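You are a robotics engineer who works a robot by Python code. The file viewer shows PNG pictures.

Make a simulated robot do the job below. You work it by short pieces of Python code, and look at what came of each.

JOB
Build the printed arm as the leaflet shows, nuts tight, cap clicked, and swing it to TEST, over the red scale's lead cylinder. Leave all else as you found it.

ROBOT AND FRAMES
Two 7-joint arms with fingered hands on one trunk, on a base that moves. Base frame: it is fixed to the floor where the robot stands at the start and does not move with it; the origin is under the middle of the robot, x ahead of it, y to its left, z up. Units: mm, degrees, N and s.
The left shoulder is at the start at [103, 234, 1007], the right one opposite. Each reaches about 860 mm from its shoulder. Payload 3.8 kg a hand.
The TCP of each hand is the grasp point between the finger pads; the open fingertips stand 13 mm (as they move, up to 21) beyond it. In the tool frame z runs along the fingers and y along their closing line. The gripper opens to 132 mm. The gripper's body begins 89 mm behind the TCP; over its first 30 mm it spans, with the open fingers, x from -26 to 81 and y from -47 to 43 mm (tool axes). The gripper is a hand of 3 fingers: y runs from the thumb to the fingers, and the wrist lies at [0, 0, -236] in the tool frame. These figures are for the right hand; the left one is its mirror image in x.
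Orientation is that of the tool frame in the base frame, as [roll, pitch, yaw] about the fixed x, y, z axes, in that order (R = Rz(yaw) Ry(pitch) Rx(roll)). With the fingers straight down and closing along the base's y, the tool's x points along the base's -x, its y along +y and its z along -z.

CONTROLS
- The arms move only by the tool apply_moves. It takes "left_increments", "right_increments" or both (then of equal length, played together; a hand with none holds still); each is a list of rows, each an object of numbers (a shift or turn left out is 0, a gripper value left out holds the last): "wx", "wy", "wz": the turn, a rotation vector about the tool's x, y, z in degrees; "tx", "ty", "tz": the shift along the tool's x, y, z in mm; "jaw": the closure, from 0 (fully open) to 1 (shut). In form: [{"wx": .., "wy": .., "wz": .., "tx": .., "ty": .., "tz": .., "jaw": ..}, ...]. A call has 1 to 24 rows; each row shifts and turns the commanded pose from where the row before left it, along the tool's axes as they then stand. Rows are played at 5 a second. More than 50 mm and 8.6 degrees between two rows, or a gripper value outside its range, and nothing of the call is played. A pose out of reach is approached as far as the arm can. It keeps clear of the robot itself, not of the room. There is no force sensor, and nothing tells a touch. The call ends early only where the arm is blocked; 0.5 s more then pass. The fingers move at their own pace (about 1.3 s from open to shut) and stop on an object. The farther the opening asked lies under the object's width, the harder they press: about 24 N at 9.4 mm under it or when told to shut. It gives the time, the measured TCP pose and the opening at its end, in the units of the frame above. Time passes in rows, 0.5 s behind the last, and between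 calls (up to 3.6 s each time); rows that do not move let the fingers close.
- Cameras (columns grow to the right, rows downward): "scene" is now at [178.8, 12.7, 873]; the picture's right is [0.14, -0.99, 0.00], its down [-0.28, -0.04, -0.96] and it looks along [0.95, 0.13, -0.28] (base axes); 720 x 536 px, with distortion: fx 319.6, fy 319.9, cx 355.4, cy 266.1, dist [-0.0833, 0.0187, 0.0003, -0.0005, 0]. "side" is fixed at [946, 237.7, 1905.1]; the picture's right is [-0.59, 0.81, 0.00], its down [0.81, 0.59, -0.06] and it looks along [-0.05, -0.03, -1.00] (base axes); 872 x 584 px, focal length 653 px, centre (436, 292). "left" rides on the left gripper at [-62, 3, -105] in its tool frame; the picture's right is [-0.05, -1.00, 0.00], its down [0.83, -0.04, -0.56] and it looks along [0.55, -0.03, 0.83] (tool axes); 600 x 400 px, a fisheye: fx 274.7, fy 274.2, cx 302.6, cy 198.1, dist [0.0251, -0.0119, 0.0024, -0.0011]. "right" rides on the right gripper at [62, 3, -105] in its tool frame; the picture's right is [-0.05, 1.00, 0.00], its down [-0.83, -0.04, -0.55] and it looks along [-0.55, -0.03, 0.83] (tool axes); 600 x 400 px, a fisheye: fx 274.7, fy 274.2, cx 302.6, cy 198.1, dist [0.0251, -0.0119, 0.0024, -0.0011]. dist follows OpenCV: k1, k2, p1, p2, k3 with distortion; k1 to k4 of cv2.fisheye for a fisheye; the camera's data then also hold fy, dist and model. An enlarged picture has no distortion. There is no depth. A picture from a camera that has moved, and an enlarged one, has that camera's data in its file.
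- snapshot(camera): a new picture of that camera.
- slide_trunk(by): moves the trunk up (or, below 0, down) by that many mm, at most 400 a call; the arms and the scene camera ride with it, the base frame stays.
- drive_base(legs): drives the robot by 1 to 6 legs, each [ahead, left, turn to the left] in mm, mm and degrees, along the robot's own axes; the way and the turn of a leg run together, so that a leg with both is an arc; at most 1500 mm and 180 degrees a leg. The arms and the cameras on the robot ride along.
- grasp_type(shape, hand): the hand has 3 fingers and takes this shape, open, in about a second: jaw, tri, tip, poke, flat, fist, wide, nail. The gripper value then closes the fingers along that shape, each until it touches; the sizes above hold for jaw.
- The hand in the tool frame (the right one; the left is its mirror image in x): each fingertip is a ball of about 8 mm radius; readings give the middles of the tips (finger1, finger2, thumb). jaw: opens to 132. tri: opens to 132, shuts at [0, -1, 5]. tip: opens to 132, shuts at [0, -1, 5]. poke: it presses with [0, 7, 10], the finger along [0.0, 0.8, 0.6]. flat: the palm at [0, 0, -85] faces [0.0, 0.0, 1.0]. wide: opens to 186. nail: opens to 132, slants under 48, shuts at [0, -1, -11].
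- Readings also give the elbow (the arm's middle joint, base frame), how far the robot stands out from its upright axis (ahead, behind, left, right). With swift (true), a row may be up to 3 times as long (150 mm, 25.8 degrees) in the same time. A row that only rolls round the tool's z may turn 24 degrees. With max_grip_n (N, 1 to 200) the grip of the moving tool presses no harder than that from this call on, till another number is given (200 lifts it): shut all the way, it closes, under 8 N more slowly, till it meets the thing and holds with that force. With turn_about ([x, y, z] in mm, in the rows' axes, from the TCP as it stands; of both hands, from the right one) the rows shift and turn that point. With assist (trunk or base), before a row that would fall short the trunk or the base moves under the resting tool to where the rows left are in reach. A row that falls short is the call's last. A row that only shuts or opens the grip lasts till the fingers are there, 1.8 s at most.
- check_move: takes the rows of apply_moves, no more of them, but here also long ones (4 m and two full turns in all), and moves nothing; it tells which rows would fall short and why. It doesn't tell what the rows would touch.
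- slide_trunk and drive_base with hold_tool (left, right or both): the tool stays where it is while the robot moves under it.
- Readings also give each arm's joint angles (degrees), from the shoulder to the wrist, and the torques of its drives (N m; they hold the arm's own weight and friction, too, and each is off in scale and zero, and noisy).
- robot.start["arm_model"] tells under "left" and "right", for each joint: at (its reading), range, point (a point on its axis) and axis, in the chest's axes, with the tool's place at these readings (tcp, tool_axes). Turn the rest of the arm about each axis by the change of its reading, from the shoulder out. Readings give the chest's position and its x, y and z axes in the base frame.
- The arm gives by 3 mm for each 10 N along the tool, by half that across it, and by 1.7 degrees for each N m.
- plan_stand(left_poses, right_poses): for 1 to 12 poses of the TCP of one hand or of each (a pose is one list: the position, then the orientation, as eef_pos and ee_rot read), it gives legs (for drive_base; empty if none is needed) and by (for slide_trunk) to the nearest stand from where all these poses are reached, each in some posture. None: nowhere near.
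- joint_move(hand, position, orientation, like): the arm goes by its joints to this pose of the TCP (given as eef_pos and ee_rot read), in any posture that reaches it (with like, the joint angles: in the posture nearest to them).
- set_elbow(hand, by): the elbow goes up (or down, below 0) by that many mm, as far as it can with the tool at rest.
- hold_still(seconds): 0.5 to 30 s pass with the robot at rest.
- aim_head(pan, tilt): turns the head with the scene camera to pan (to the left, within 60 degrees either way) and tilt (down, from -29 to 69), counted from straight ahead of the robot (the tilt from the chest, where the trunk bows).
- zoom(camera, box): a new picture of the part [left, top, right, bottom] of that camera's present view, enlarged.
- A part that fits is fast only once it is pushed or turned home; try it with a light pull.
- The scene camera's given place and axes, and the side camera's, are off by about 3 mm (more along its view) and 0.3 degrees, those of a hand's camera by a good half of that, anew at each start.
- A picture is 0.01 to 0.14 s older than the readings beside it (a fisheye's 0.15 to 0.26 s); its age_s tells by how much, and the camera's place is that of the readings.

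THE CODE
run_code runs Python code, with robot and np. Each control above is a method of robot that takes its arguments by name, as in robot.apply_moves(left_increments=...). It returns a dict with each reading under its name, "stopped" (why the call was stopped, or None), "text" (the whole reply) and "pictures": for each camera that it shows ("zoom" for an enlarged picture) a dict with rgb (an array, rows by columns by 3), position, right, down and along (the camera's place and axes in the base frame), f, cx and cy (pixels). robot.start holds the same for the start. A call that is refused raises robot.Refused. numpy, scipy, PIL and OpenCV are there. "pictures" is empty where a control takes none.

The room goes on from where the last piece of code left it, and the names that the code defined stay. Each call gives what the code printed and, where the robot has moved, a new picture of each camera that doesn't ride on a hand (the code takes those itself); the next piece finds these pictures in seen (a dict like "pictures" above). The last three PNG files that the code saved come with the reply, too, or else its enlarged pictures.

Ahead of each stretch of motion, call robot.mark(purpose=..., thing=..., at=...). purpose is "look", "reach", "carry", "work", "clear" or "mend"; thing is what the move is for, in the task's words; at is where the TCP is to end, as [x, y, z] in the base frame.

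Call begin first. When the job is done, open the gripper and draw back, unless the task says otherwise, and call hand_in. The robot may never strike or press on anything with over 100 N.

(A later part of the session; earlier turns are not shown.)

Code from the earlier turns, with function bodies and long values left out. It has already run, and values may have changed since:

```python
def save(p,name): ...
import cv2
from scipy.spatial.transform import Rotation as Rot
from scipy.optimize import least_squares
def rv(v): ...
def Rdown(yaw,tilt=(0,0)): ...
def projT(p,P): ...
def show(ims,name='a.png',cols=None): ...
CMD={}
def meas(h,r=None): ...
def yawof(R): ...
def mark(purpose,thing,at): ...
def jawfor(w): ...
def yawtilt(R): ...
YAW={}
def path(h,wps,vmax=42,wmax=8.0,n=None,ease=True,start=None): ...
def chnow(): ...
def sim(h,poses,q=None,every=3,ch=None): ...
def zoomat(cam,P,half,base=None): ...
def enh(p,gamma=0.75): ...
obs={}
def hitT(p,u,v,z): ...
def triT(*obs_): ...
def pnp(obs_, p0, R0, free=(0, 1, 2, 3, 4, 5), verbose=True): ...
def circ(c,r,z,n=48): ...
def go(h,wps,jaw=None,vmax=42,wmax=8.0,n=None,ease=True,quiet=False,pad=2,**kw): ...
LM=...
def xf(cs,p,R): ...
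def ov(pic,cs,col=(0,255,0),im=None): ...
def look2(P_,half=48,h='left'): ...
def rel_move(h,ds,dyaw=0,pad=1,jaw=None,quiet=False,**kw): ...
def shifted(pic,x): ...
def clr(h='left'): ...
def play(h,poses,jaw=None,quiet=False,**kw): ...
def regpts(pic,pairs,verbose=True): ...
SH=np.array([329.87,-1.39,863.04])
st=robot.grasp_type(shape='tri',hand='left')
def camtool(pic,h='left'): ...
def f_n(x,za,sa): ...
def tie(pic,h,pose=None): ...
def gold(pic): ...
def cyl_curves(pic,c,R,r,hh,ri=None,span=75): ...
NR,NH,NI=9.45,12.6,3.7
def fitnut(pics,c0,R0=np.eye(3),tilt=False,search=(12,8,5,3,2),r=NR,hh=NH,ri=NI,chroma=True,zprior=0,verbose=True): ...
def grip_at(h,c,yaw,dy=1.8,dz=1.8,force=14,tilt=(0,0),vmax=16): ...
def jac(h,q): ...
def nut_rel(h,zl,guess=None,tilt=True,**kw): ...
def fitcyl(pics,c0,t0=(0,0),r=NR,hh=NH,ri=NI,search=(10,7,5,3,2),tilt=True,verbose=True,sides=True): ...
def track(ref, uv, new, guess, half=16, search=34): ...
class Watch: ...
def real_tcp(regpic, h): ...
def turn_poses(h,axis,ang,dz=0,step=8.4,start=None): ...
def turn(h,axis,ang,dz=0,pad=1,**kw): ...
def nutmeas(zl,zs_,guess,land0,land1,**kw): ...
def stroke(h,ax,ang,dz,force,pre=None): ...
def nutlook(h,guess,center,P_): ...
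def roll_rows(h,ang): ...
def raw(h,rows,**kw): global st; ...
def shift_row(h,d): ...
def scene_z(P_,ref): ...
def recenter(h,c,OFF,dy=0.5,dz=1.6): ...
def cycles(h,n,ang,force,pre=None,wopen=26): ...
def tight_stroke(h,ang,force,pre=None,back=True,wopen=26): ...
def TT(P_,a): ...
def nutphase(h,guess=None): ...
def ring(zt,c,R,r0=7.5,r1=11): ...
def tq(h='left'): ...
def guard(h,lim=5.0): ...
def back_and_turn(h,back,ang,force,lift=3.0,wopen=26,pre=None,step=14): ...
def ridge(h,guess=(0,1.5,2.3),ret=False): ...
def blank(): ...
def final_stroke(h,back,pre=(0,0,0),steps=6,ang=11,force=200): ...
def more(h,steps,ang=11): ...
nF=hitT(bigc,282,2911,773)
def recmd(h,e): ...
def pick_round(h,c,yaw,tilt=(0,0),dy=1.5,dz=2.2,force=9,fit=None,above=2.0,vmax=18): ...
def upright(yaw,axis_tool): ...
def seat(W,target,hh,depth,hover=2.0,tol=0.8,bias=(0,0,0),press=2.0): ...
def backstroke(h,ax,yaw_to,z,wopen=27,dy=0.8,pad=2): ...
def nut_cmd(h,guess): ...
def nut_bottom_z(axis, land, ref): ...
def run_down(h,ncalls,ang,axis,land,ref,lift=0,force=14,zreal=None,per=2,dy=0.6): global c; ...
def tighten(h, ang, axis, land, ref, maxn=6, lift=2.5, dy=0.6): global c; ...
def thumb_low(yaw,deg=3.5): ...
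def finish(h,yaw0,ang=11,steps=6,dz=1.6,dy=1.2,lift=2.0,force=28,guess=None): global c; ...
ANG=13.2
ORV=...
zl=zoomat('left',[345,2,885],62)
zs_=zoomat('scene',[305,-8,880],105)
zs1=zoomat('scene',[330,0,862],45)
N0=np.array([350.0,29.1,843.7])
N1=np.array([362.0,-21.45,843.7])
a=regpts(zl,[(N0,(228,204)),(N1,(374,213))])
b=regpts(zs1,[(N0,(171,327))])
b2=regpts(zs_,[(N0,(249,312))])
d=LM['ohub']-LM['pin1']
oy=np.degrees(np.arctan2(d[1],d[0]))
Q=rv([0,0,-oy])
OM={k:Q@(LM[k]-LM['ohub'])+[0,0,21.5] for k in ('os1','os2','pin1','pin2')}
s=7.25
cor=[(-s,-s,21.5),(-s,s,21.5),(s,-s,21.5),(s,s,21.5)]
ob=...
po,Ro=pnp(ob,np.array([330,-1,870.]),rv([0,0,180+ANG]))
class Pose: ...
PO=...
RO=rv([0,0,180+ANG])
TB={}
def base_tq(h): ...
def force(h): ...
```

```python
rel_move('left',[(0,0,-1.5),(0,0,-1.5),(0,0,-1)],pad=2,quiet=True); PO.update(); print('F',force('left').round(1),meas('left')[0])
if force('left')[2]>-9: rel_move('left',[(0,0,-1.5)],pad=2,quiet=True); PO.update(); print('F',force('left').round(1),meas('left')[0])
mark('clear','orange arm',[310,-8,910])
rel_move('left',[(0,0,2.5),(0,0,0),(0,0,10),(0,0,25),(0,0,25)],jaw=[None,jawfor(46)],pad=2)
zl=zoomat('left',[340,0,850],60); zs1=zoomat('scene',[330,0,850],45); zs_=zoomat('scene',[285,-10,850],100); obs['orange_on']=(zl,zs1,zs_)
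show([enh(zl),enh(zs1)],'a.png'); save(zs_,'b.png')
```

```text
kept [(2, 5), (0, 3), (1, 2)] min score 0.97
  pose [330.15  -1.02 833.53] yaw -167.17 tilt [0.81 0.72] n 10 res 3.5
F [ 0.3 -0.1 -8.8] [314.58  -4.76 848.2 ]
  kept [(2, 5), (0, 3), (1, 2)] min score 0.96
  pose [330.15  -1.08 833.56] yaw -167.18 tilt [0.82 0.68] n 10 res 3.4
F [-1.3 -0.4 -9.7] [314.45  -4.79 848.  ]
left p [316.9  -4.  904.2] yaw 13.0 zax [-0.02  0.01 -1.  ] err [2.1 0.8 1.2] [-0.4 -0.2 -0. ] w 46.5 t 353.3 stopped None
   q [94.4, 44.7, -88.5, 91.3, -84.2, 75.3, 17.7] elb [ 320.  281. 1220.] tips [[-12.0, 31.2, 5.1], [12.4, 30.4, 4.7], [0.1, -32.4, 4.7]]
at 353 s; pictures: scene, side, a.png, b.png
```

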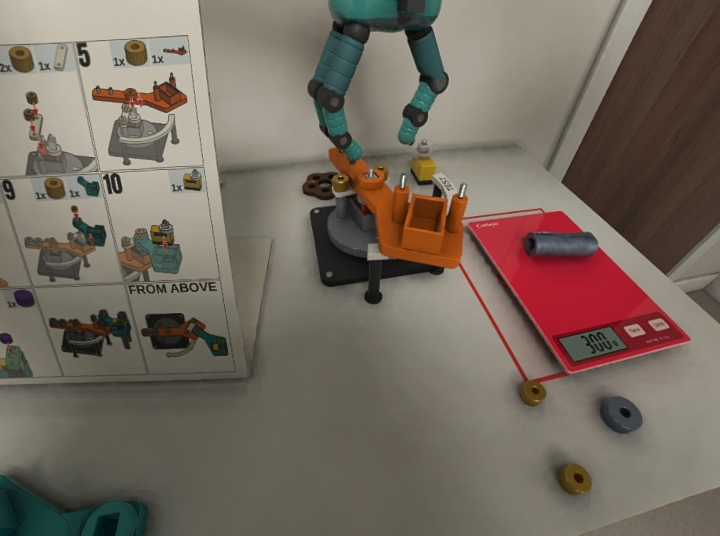

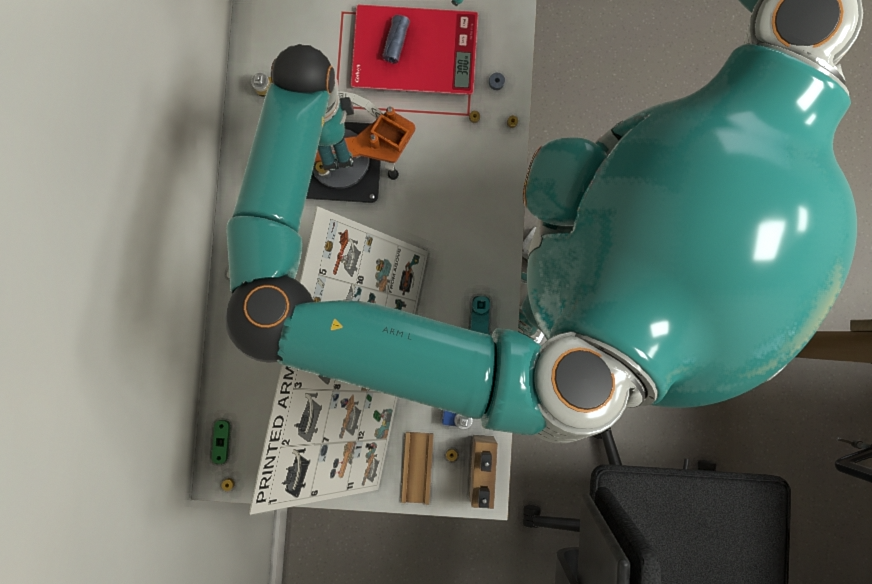

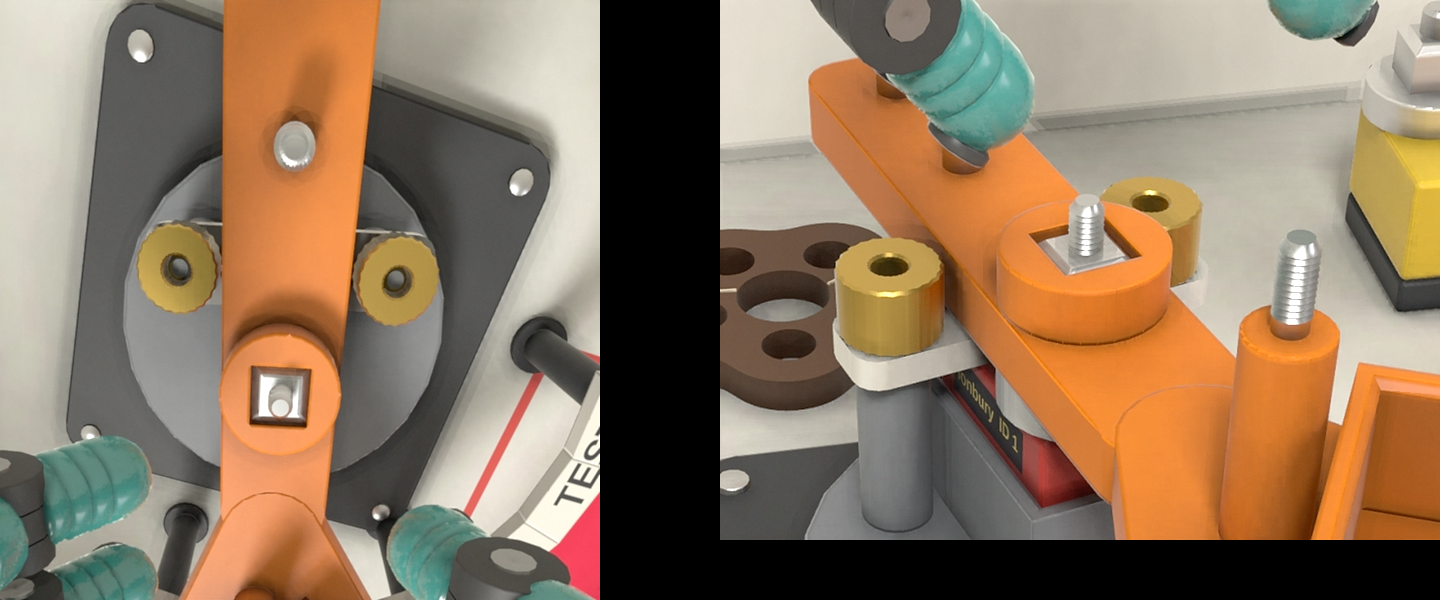

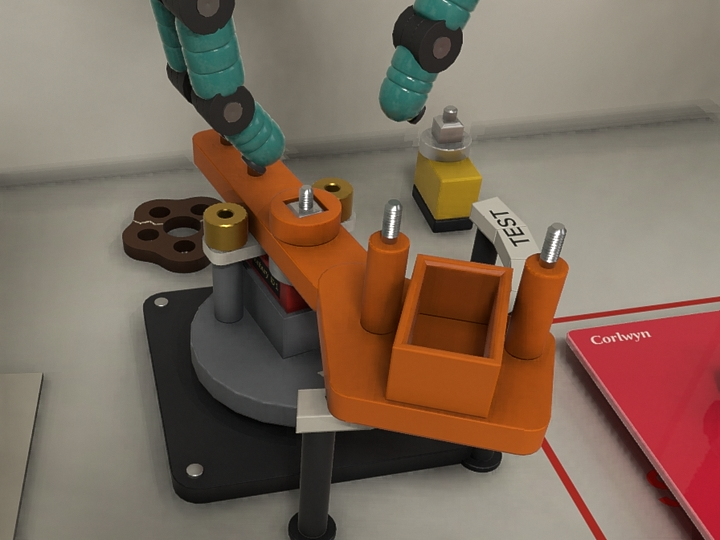

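```python
mark('reach','nut',nF+[0,0,2]); tl=(-3,3)
wp=[([370,20,935],35,(0,0)),([445,170,940],75,(0,1)),([465,400,935],125,(-1,2)),([478,555,880],148,tl),([nF[0],nF[1],822],150,tl)]
poses,y=path('left',wp+[(nF+[0,0,2],150)]); sim('left',poses,every=4)
print([round(p[0]+max(82*np.cos(np.radians(yawof(R)))+15*abs(np.sin(np.radians(yawof(R)))),70*abs(np.sin(np.radians(yawof(R))))+21*abs(np.cos(np.radians(yawof(R)))),45)) for p,R in poses])
go('left',wp,jaw=jawfor(32),vmax=42); print('clr',clr())
c,zt,ims=nut_cmd('left',nF-(meas('left')[0]-CMD['left'][0])); print(c,meas('left')[0]-CMD['left'][0]); show(ims,'a.png')
```

```text
0 [326.  -3. 911.] [ 95.  45. -88.  90. -83.  76.  20.] 0.0 elb [ 316.  283. 1221.] clr 150.0
4 [401.  58. 938.] [ 95.  55. -89.  86. -80.  77.  38.] 0.0 elb [ 319.  338. 1237.] clr 174.0
8 [448. 191. 940.] [ 92.  73. -91.  90. -78.  75.  54.] 0.0 elb [ 301.  439. 1249.] clr 185.0
12 [460. 330. 938.] [ 87.  90. -93.  93. -75.  72.  69.] 0.0 elb [ 255.  524. 1261.] clr 181.0
16 [472. 491. 917.] [ 79. 101. -98.  80. -66.  68.  68.] 0.0 elb [ 214.  571. 1263.] clr 162.0
20 [481. 571. 794.] [  60.   88. -101.   56.  -48.   56.   56.] 0.0 elb [ 245.  550. 1192.] clr 75.0
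21 [481. 571. 775.] [  58.   86. -100.   54.  -46.   55.   54.] 0.0 elb [ 249.  545. 1178.] clr 62.0
[409, 427, 443, 455, 468, 488, 505, 516, 521, 523, 527, 530, 533, 534, 535, 534, 534, 533, 533, 534, 534, 534]
left p [480.6 572.8 819.5] yaw 150.1 zax [-0.05 -0.05 -1.  ] err [-0.6  1.5 -2.5] [-0.  -0.1  0.1] w 32.4 t 357.9 stopped None
   q [63.9, 91.6, -102.1, 59.1, -48.8, 58.3, 56.4] elb [ 239.  556. 1213.] tips [[-12.2, 23.7, 4.8], [11.4, 23.7, 4.9], [-0.5, -25.4, 4.0]]
clr 94.41427128477503
[480.76 570.22 777.2 ] [-0.6   1.51 -2.5 ]
at 358 s; pictures: scene, side, a.png
```

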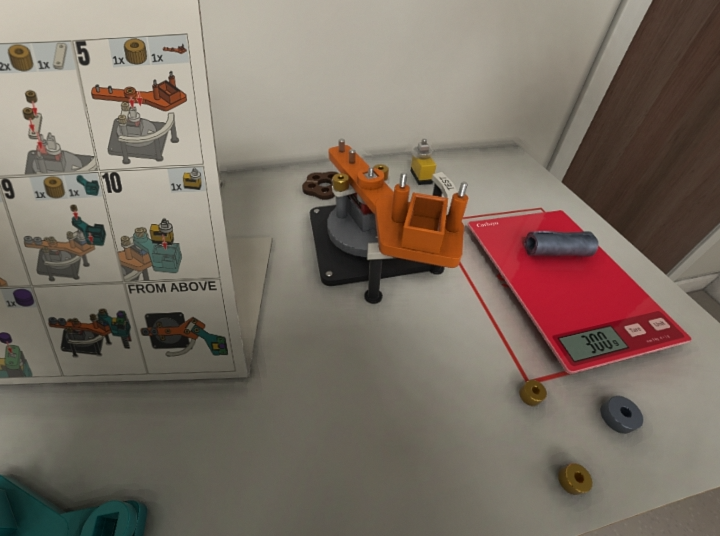

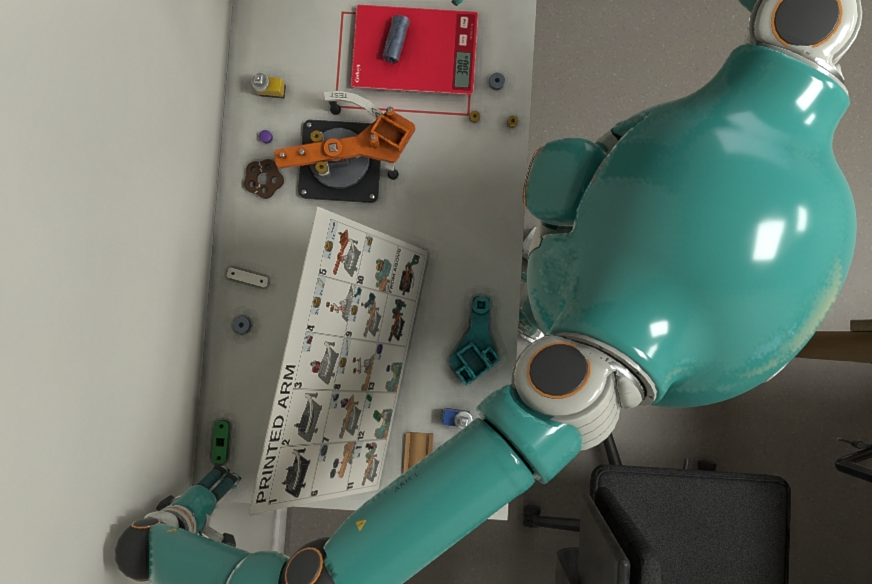

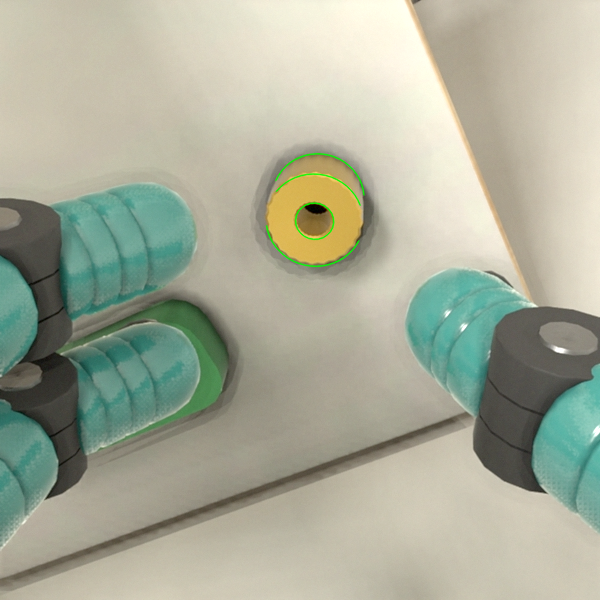

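View /workdir/runs/start0/leaf.png

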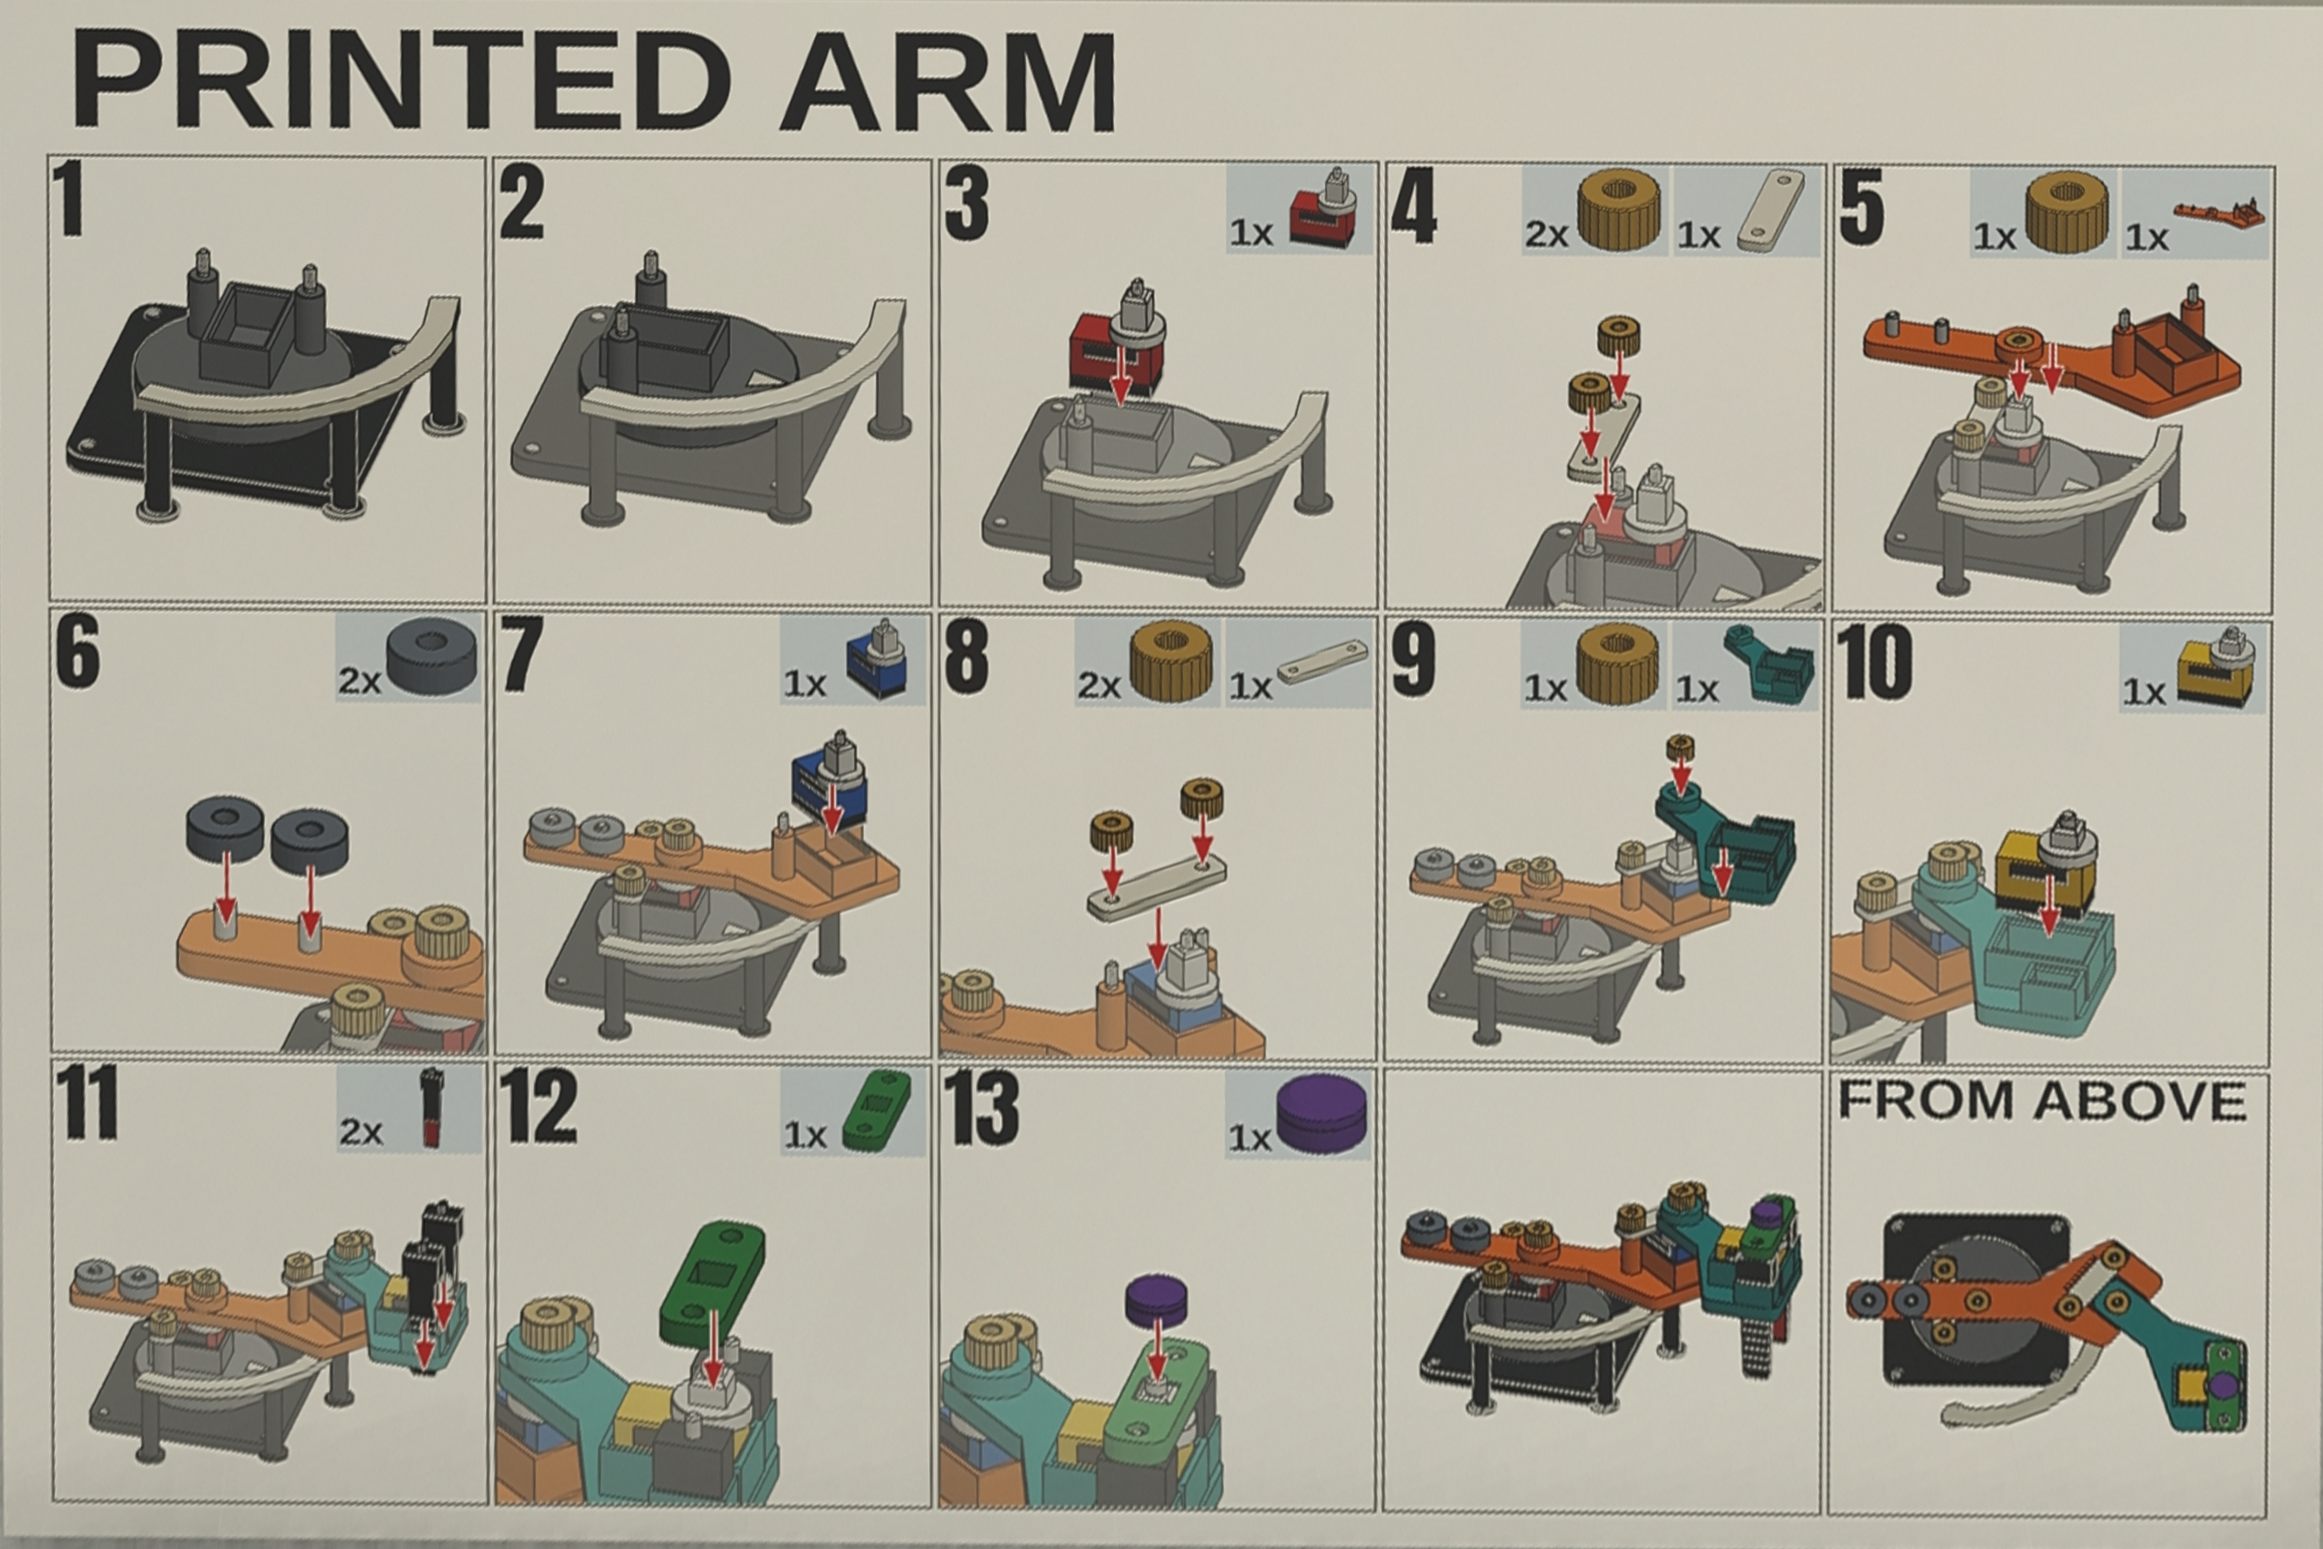

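```python
import inspect
c=np.array([c[0],c[1],776.6])
rn,ims=pick_round('left',c,150,(-3,3))
show(ims)
```

```text
clr 65
correct [ 0.4 -0.  -3.3]
left p [481.3 573.4 776.4] yaw 150.1 zax [-0.05 -0.05 -1.  ] err [-0.6  1.9 -1. ] [-0.  -0.1  0.1] w 9.9 t 361.2 stopped None
   q [58.5, 86.3, -101.3, 53.9, -45.4, 55.1, 53.6] elb [ 247.  544. 1181.] tips [[-11.8, 10.0, 5.0], [12.0, 12.5, 4.7], [1.0, -14.6, 4.7]]
in tool [0.3 0.4 2.9]
at 361 s; pictures: scene, side, a.png
```

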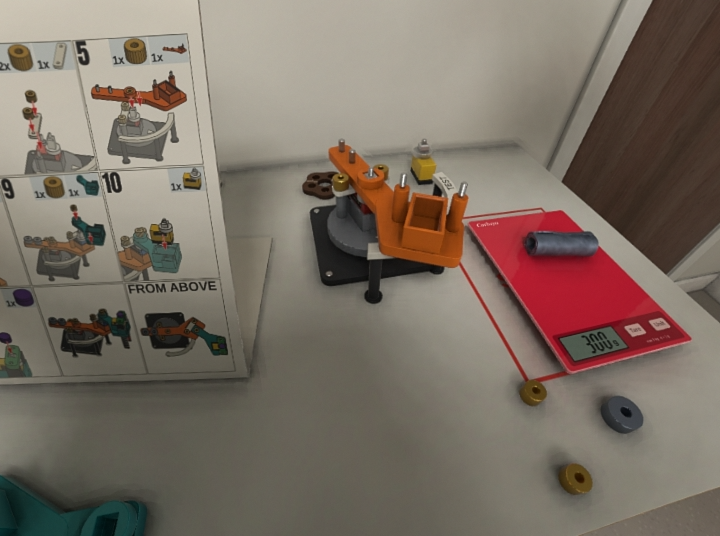

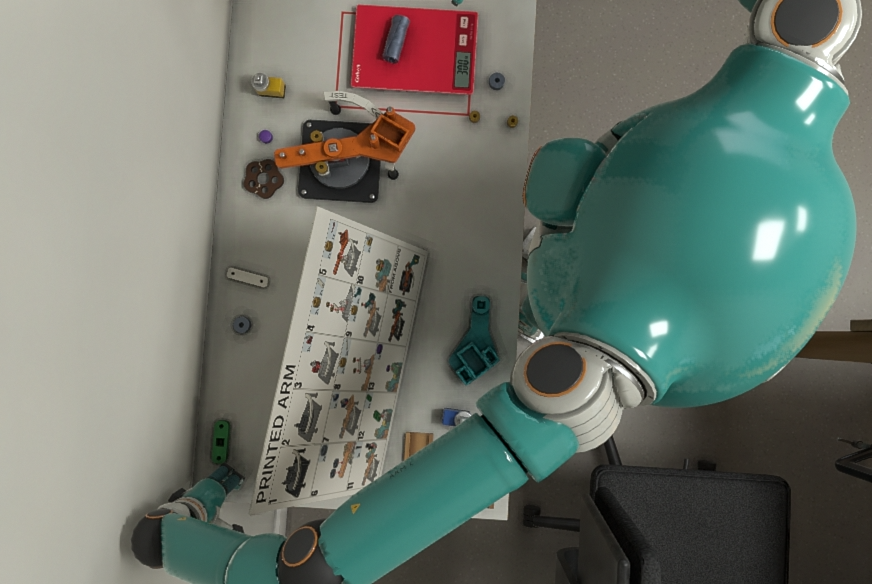

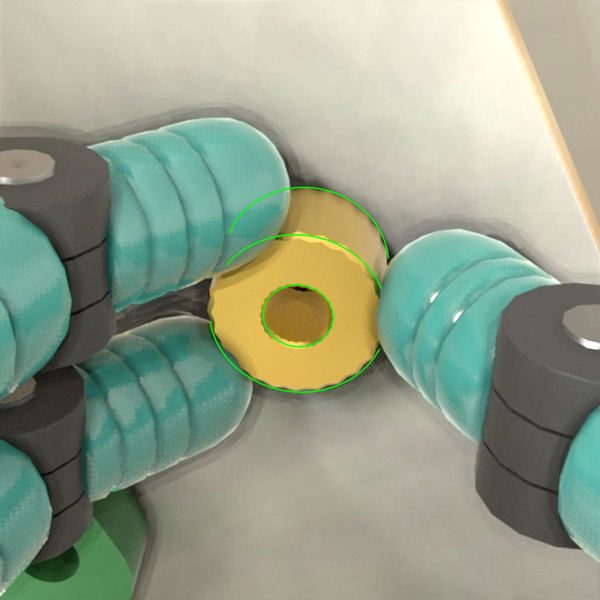

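```python
h='left'
p0=CMD[h][0]; tl=(-3,3)
tgt=SH+[0,0,7+NH]-Rdown(150,tl)@rn
wps=[(p0+[0,0,25],150,tl),(p0+[-3,-20,110],150,tl),((465,400,935),150,tl),((445,170,940),150,tl),((365,15,935),150,tl),(tgt+[0,0,22],150,tl),(tgt,150,tl)]
poses,_=path(h,wps); print(len(poses),tgt); sim(h,poses,every=2);
```

```text
19 [330.01  -0.75 885.55]
0 [482. 571. 801.] [  62.   90. -102.   58.  -48.   57.   56.] 0.0 elb [ 244.  552. 1197.] clr 81.0
2 [479. 555. 882.] [  72.   99. -100.   68.  -57.   65.   64.] 0.0 elb [ 221.  570. 1244.] clr 137.0
4 [472. 483. 921.] [ 80. 101. -96.  81. -65.  69.  80.] 0.0 elb [ 215.  571. 1261.] clr 165.0
6 [465. 401. 935.] [ 84.  97. -94.  89. -70.  71.  94.] 0.0 elb [ 231.  554. 1263.] clr 177.0
8 [459. 317. 938.] [ 88.  90. -93.  92. -72.  72. 106.] 0.0 elb [ 259.  521. 1259.] clr 182.0
10 [453. 233. 940.] [ 91.  80. -93.  91. -74.  73. 117.] 0.0 elb [ 288.  473. 1254.] clr 186.0
12 [441. 150. 940.] [ 94.  69. -92.  88. -74.  73. 125.] 0.0 elb [ 309.  414. 1248.] clr 187.0
14 [410.  72. 939.] [ 96.  59. -92.  86. -75.  73. 134.] 0.0 elb [ 319.  356. 1245.] clr 180.0
16 [356.  10. 932.] [ 99.  50. -92.  88. -76.  72. 145.] 0.0 elb [ 318.  307. 1243.] clr 167.0
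18 [330.  -1. 886.] [ 96.  47. -94.  90. -80.  67. 150.] 0.0 elb [ 319.  293. 1221.] clr 129.0
at 361 s; pictures: none, as the robot has not moved
```

```python
mark('carry','nut for the orange arm',tgt)
go(h,wps,pad=3)
zl,zs=look2(SH+[0,0,6],42)
show([enh(zl),enh(zs)])
```

```text
left p [329.6  -1.8 885.6] yaw 150.0 zax [-0.05 -0.06 -1.  ] err [-0.4 -1.1  0.1] [-0.4 -0.  -0. ] w 8.8 t 365.7 stopped None
   q [96.3, 46.6, -96.1, 90.2, -79.4, 65.1, 149.6] elb [ 318.  291. 1231.] tips [[-11.8, 10.0, 5.0], [12.0, 12.5, 4.7], [-0.3, -13.6, 3.7]]
at 366 s; pictures: scene, side, a.png
```

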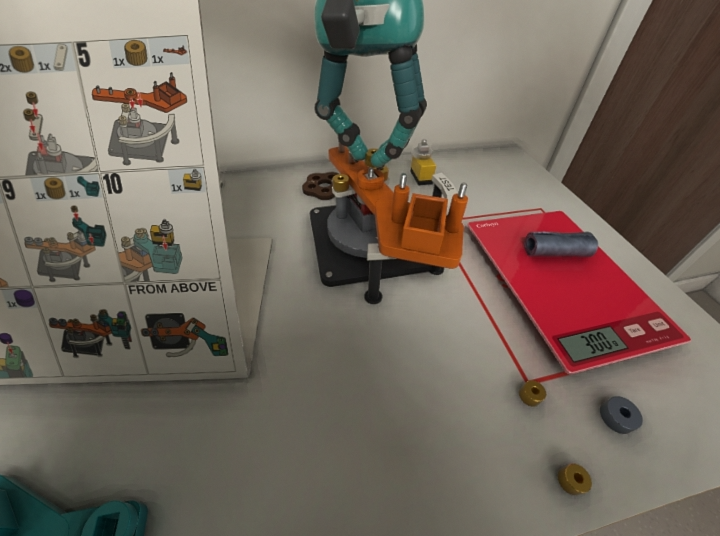

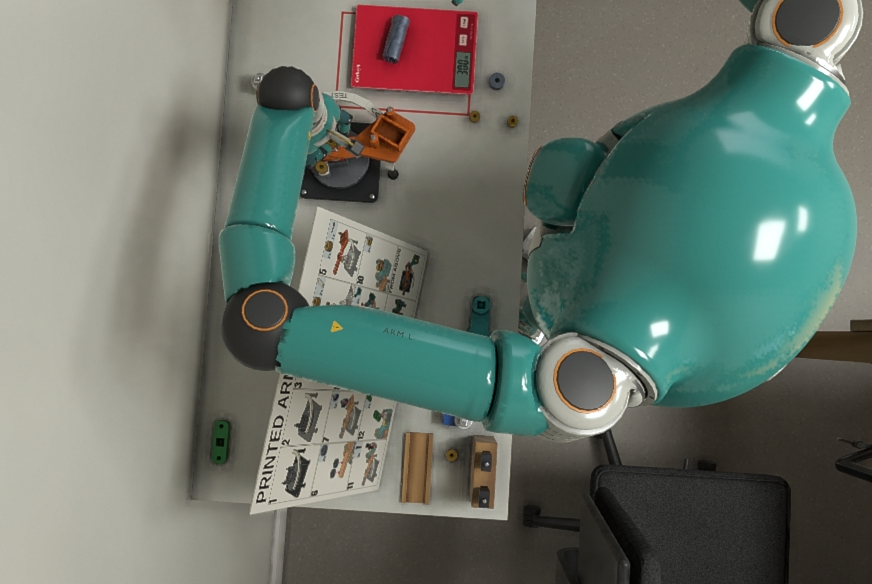

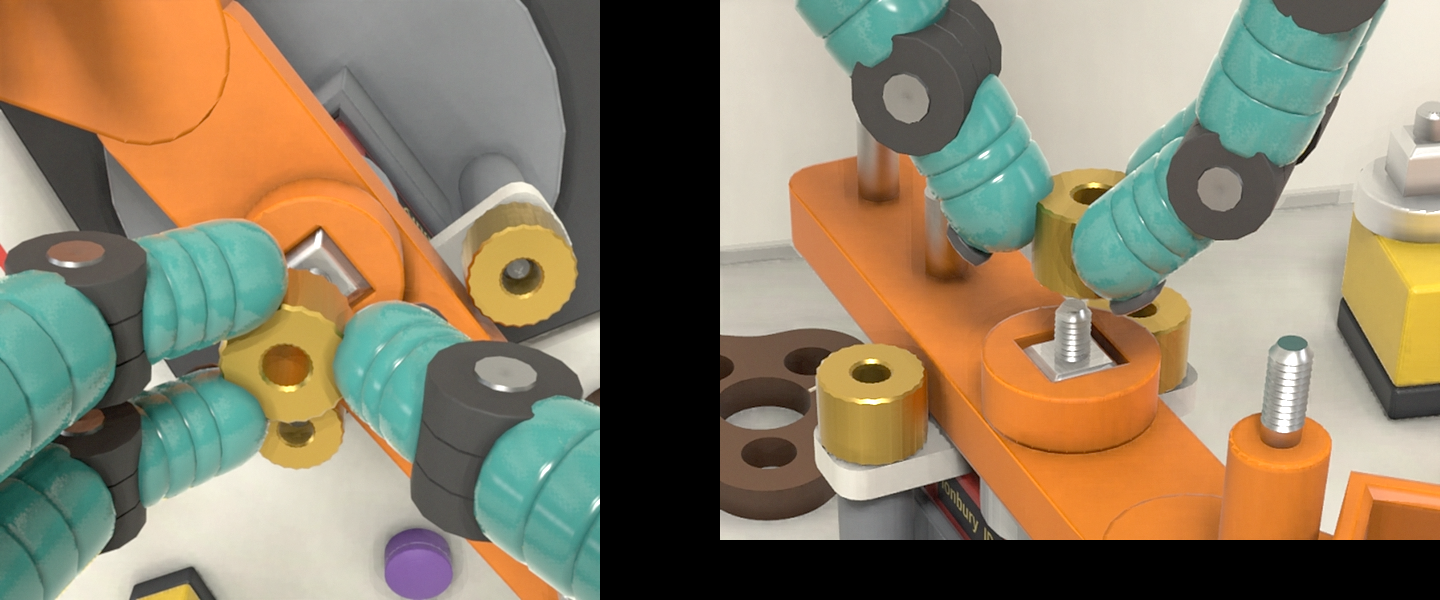

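```python
landL=[(N0,np.array([520.5,277.]))]; landS=[(N0,np.array([150.,372.])),(SH,np.array([352.,304.]))]
rl=regpts(zl,landL); rs=regpts(zs,landS)
HUB=[circ(SH,15,854.9)]
c0=meas(h)[0]+CMD[h][1]@rn
cN,tN,ims=fitcyl([rl,rs],c0+[0,-1,0],search=(14,10,7,5,3,2))
print(cN-SH)
ims=[ov(p_,HUB+[circ(N0,NR,N0[2]),circ(SH,3,SH[2]-1)],(0,0,255),im) for p_,im in zip((rl,rs),ims)]
show([cv2.resize(i,None,fx=1.4,fy=1.4,interpolation=cv2.INTER_CUBIC) for i in ims])
```

```text
reg [-0.79  0.6 ] [0. 0.]
reg [ 0.79 -0.03] [-0.2 -4.   0.1  3.7]
pfit [331.84  -4.24 881.08  -0.97   0.8 ] n 169 med 0.82
[ 1.97 -2.85 18.04]
at 366 s; pictures: none, as the robot has not moved
```

View /workdir/runs/start0/a.png

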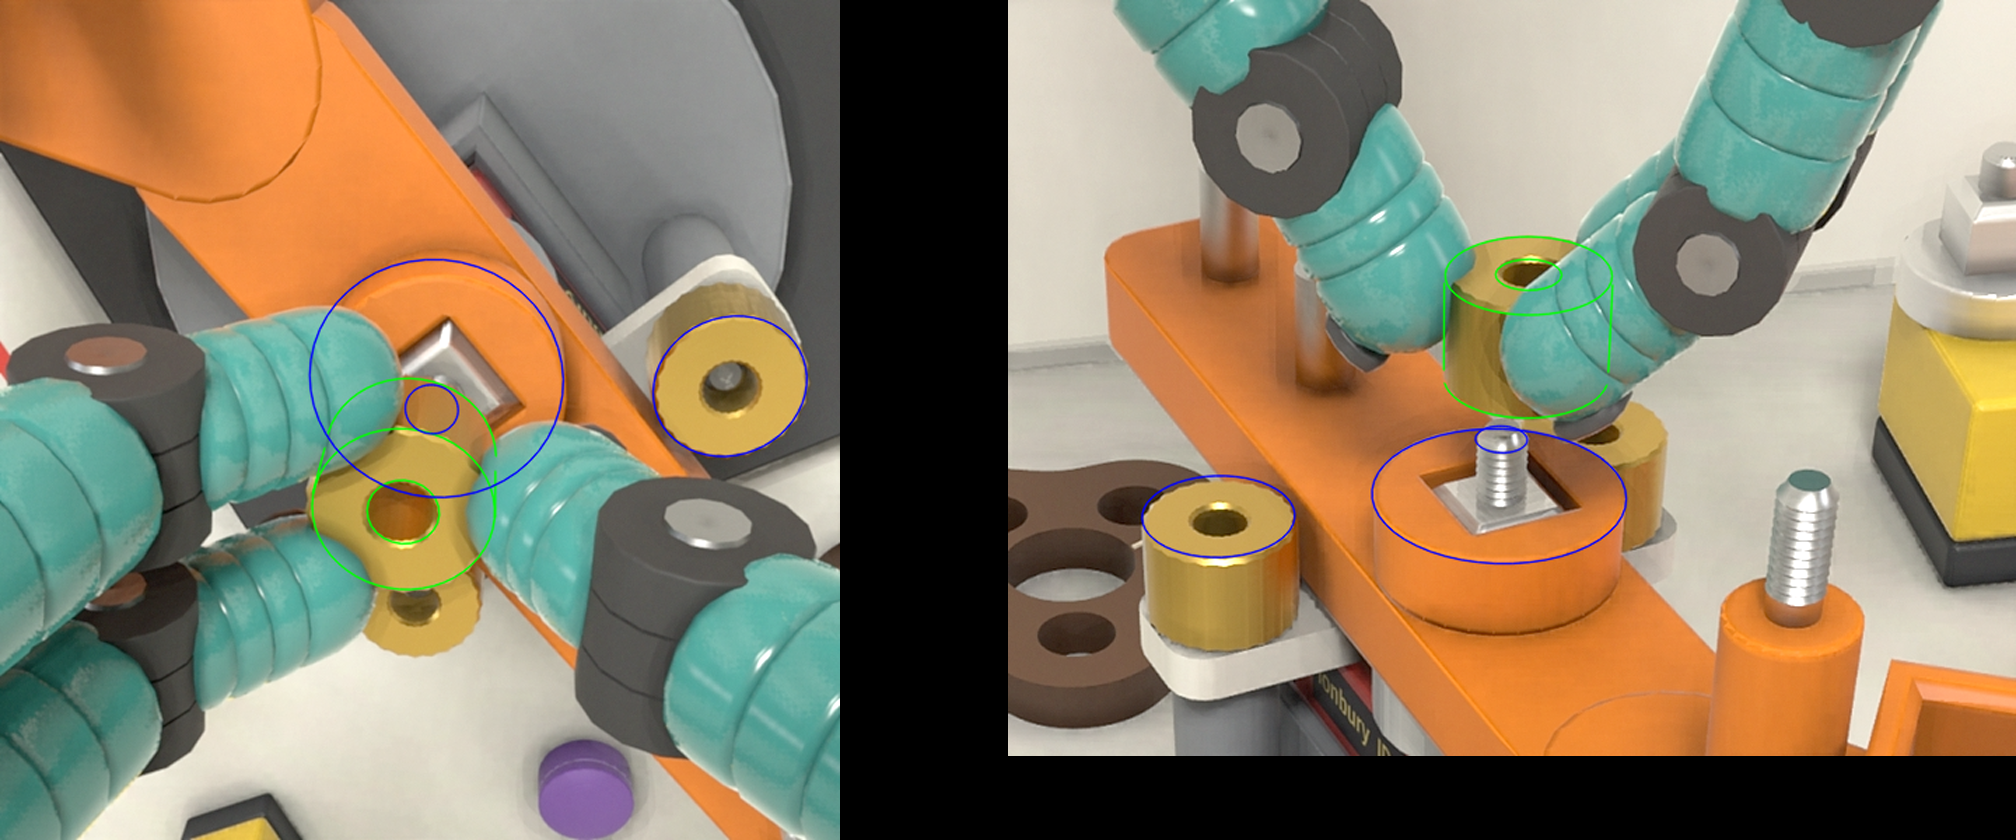

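```python
zl2,zs2=zoomat('left',SH+[0,0,2],24),zoomat('scene',SH+[0,0,2],26)
show([cv2.resize(enh(p),(900,900),interpolation=cv2.INTER_CUBIC) for p in (zl2,zs2)])
print(zl2['rgb'].shape,zs2['rgb'].shape)
```

```text
(600, 600, 3) (540, 720, 3)
at 366 s; pictures: a.png
```

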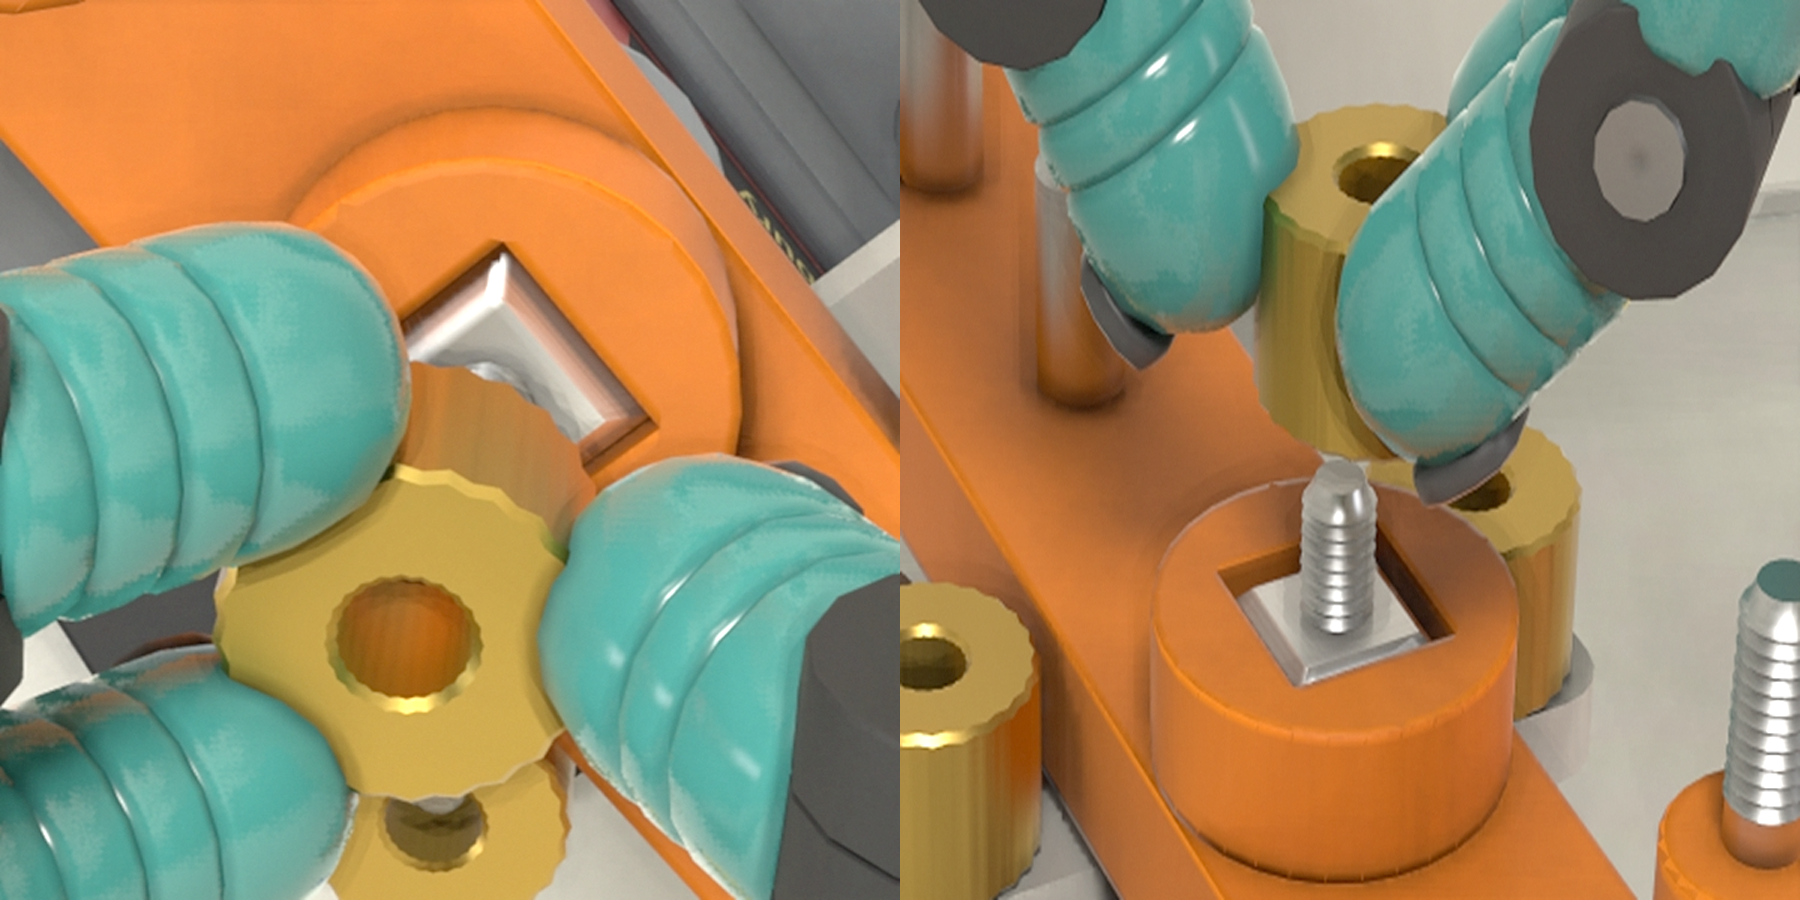

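```python
def corner(r,a,z=854.9): return np.array([SH[0]+r*np.cos(np.radians(a)),SH[1]+r*np.sin(np.radians(a)),z])
uL=[np.array([503,240])/1.5,np.array([659,428])/1.5]; uS=[np.array([320.8,411.6]),np.array([252.8,342]),np.array([444,381.6]),np.array([352.8,283.2])]
def f(x):
    a,b=shifted(zl2,x[:2]),shifted(zs2,x[2:4]); r,an,zt_=x[4:]
    return np.r_[(projT(a,[corner(r,an),corner(r,an-90)])-uL).ravel(),(projT(b,[corner(r,an),corner(r,an-90),corner(r,an+90),[SH[0],SH[1],zt_]])-uS).ravel()]
s=least_squares(f,[0,0,0,0,10.3,148,863]); print(s.x.round(2),s.fun.round(1))
rl,rs=shifted(zl2,s.x[:2]),shifted(zs2,s.x[2:4]); r_,an_,zt_=s.x[4:]
cN,tN,ims=fitcyl([rl,rs],cN+[-1,0,0],search=(16,12,8,5,3,2))
print(cN-SH, 'bottom', cN+rv([tN[0],tN[1],0])@[0,0,-NH]-SH)
ims=[ov(p_,HUB+[circ(SH,3,zt_-1)],(0,0,255),im) for p_,im in zip((rl,rs),ims)]
show([cv2.resize(i,None,fx=1.4,fy=1.4,interpolation=cv2.INTER_CUBIC) for i in ims])
```

```text
[ -1.45  -1.04   0.5    0.24  10.14 148.5  863.55] [-0.5  1.1  0.5 -1.2 -3.2  0.6  1.7  1.   1.6 -1.6  0.   0. ]
pfit [329.52  -3.9  881.89  -0.4    0.1 ] n 158 med 0.73
[-0.35 -2.51 18.85] bottom [-0.37 -2.6   6.25]
at 366 s; pictures: none, as the robot has not moved
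```

View /workdir/runs/start0/a.png

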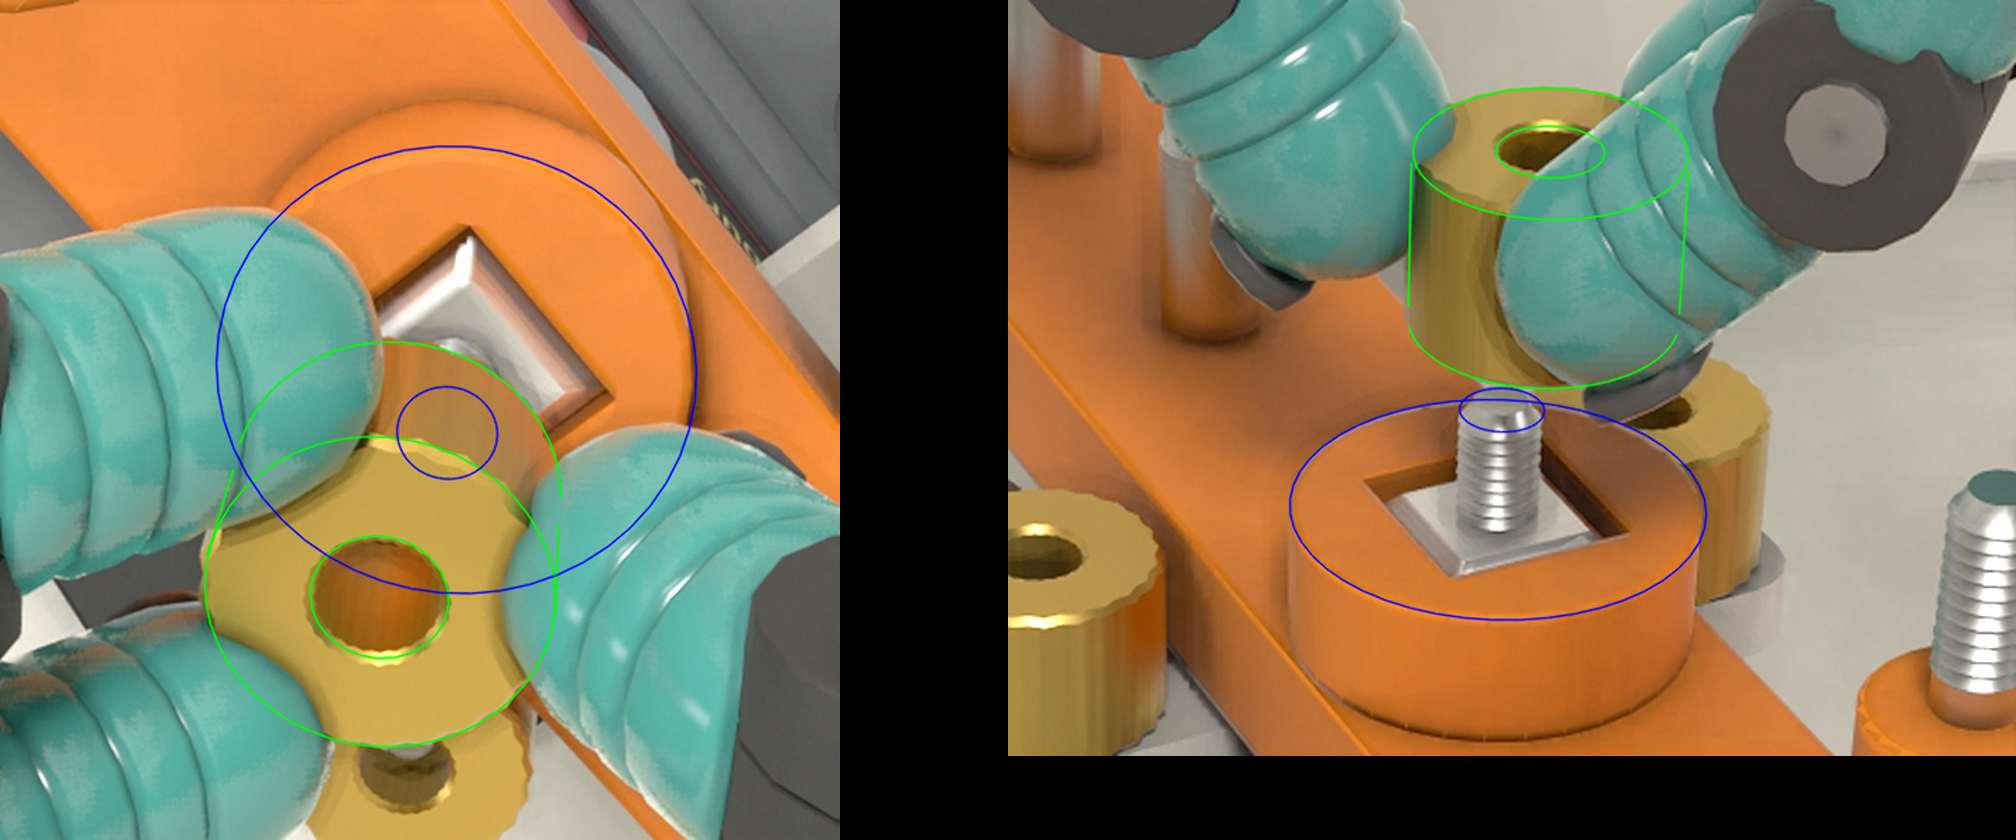

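```python
SH[2]=863.4
wl,ws=shifted(zl,s.x[:2]),shifted(zs,s.x[2:4])
N0n,e=triT((wl,(520.5,277.)),(ws,(150.,372.))); print(N0n,e)
PL=hitT(wl,520.5,277.,N0n[2]); PS=hitT(ws,150,372,N0n[2])
landL=[(PL,np.array([520.5,277.]))]; 
PS2=corner(r_,an_); landS=[(PS,np.array([150.,372.])),(hitT(ws,570,345,893.7),np.array([570.,345.]))]
held=[(projT(wl,cN)[0],projT(ws,cN)[0])]
W=Watch(h,SH+[0,0,6],42,(zl,zs),[landL,landS],held)
mark('carry','nut onto the red servo stud',SH+[0,0,10])
base_tq(h)
o=seat(W,SH,NH,5.0)
W.view([circ(W.X[0],NR,W.X[0][2])])
```

```text
[348.09  29.39 843.77] [0.29 0.29]
  held [329.52  -3.9  881.89] miss 0.0
  scores [0.98, 0.98, 0.98, 0.97, 0.99]
  held [330.49  -0.28 879.18] miss 0.08
off [0.62 1.11 3.18]
  scores [0.99, 0.98, 0.99, 0.99, 0.98]
  held [328.74  -0.9  878.28] miss 0.11
off [-1.13  0.49  2.28]
  scores [0.99, 0.99, 0.99, 0.99, 0.99]
  held [329.44  -1.24 877.73] miss 0.12
off [-0.43  0.15  1.73]
  scores [0.97, 0.99, 0.99, 0.95, 0.93]
  held [330.02  -1.56 871.55] miss 0.32
off [ 0.15 -0.17 -4.45]
  torques [10.12, 3.35, 6.69, -1.67, -0.11, 0.15, 0.01] lag -0.1 err [-0.2  1.7  0.7] [[-11.8, 10.0, 5.0], [12.0, 12.5, 4.7], [0.4, -13.2, 4.6]]
at 370 s; pictures: scene, side, a.png
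```

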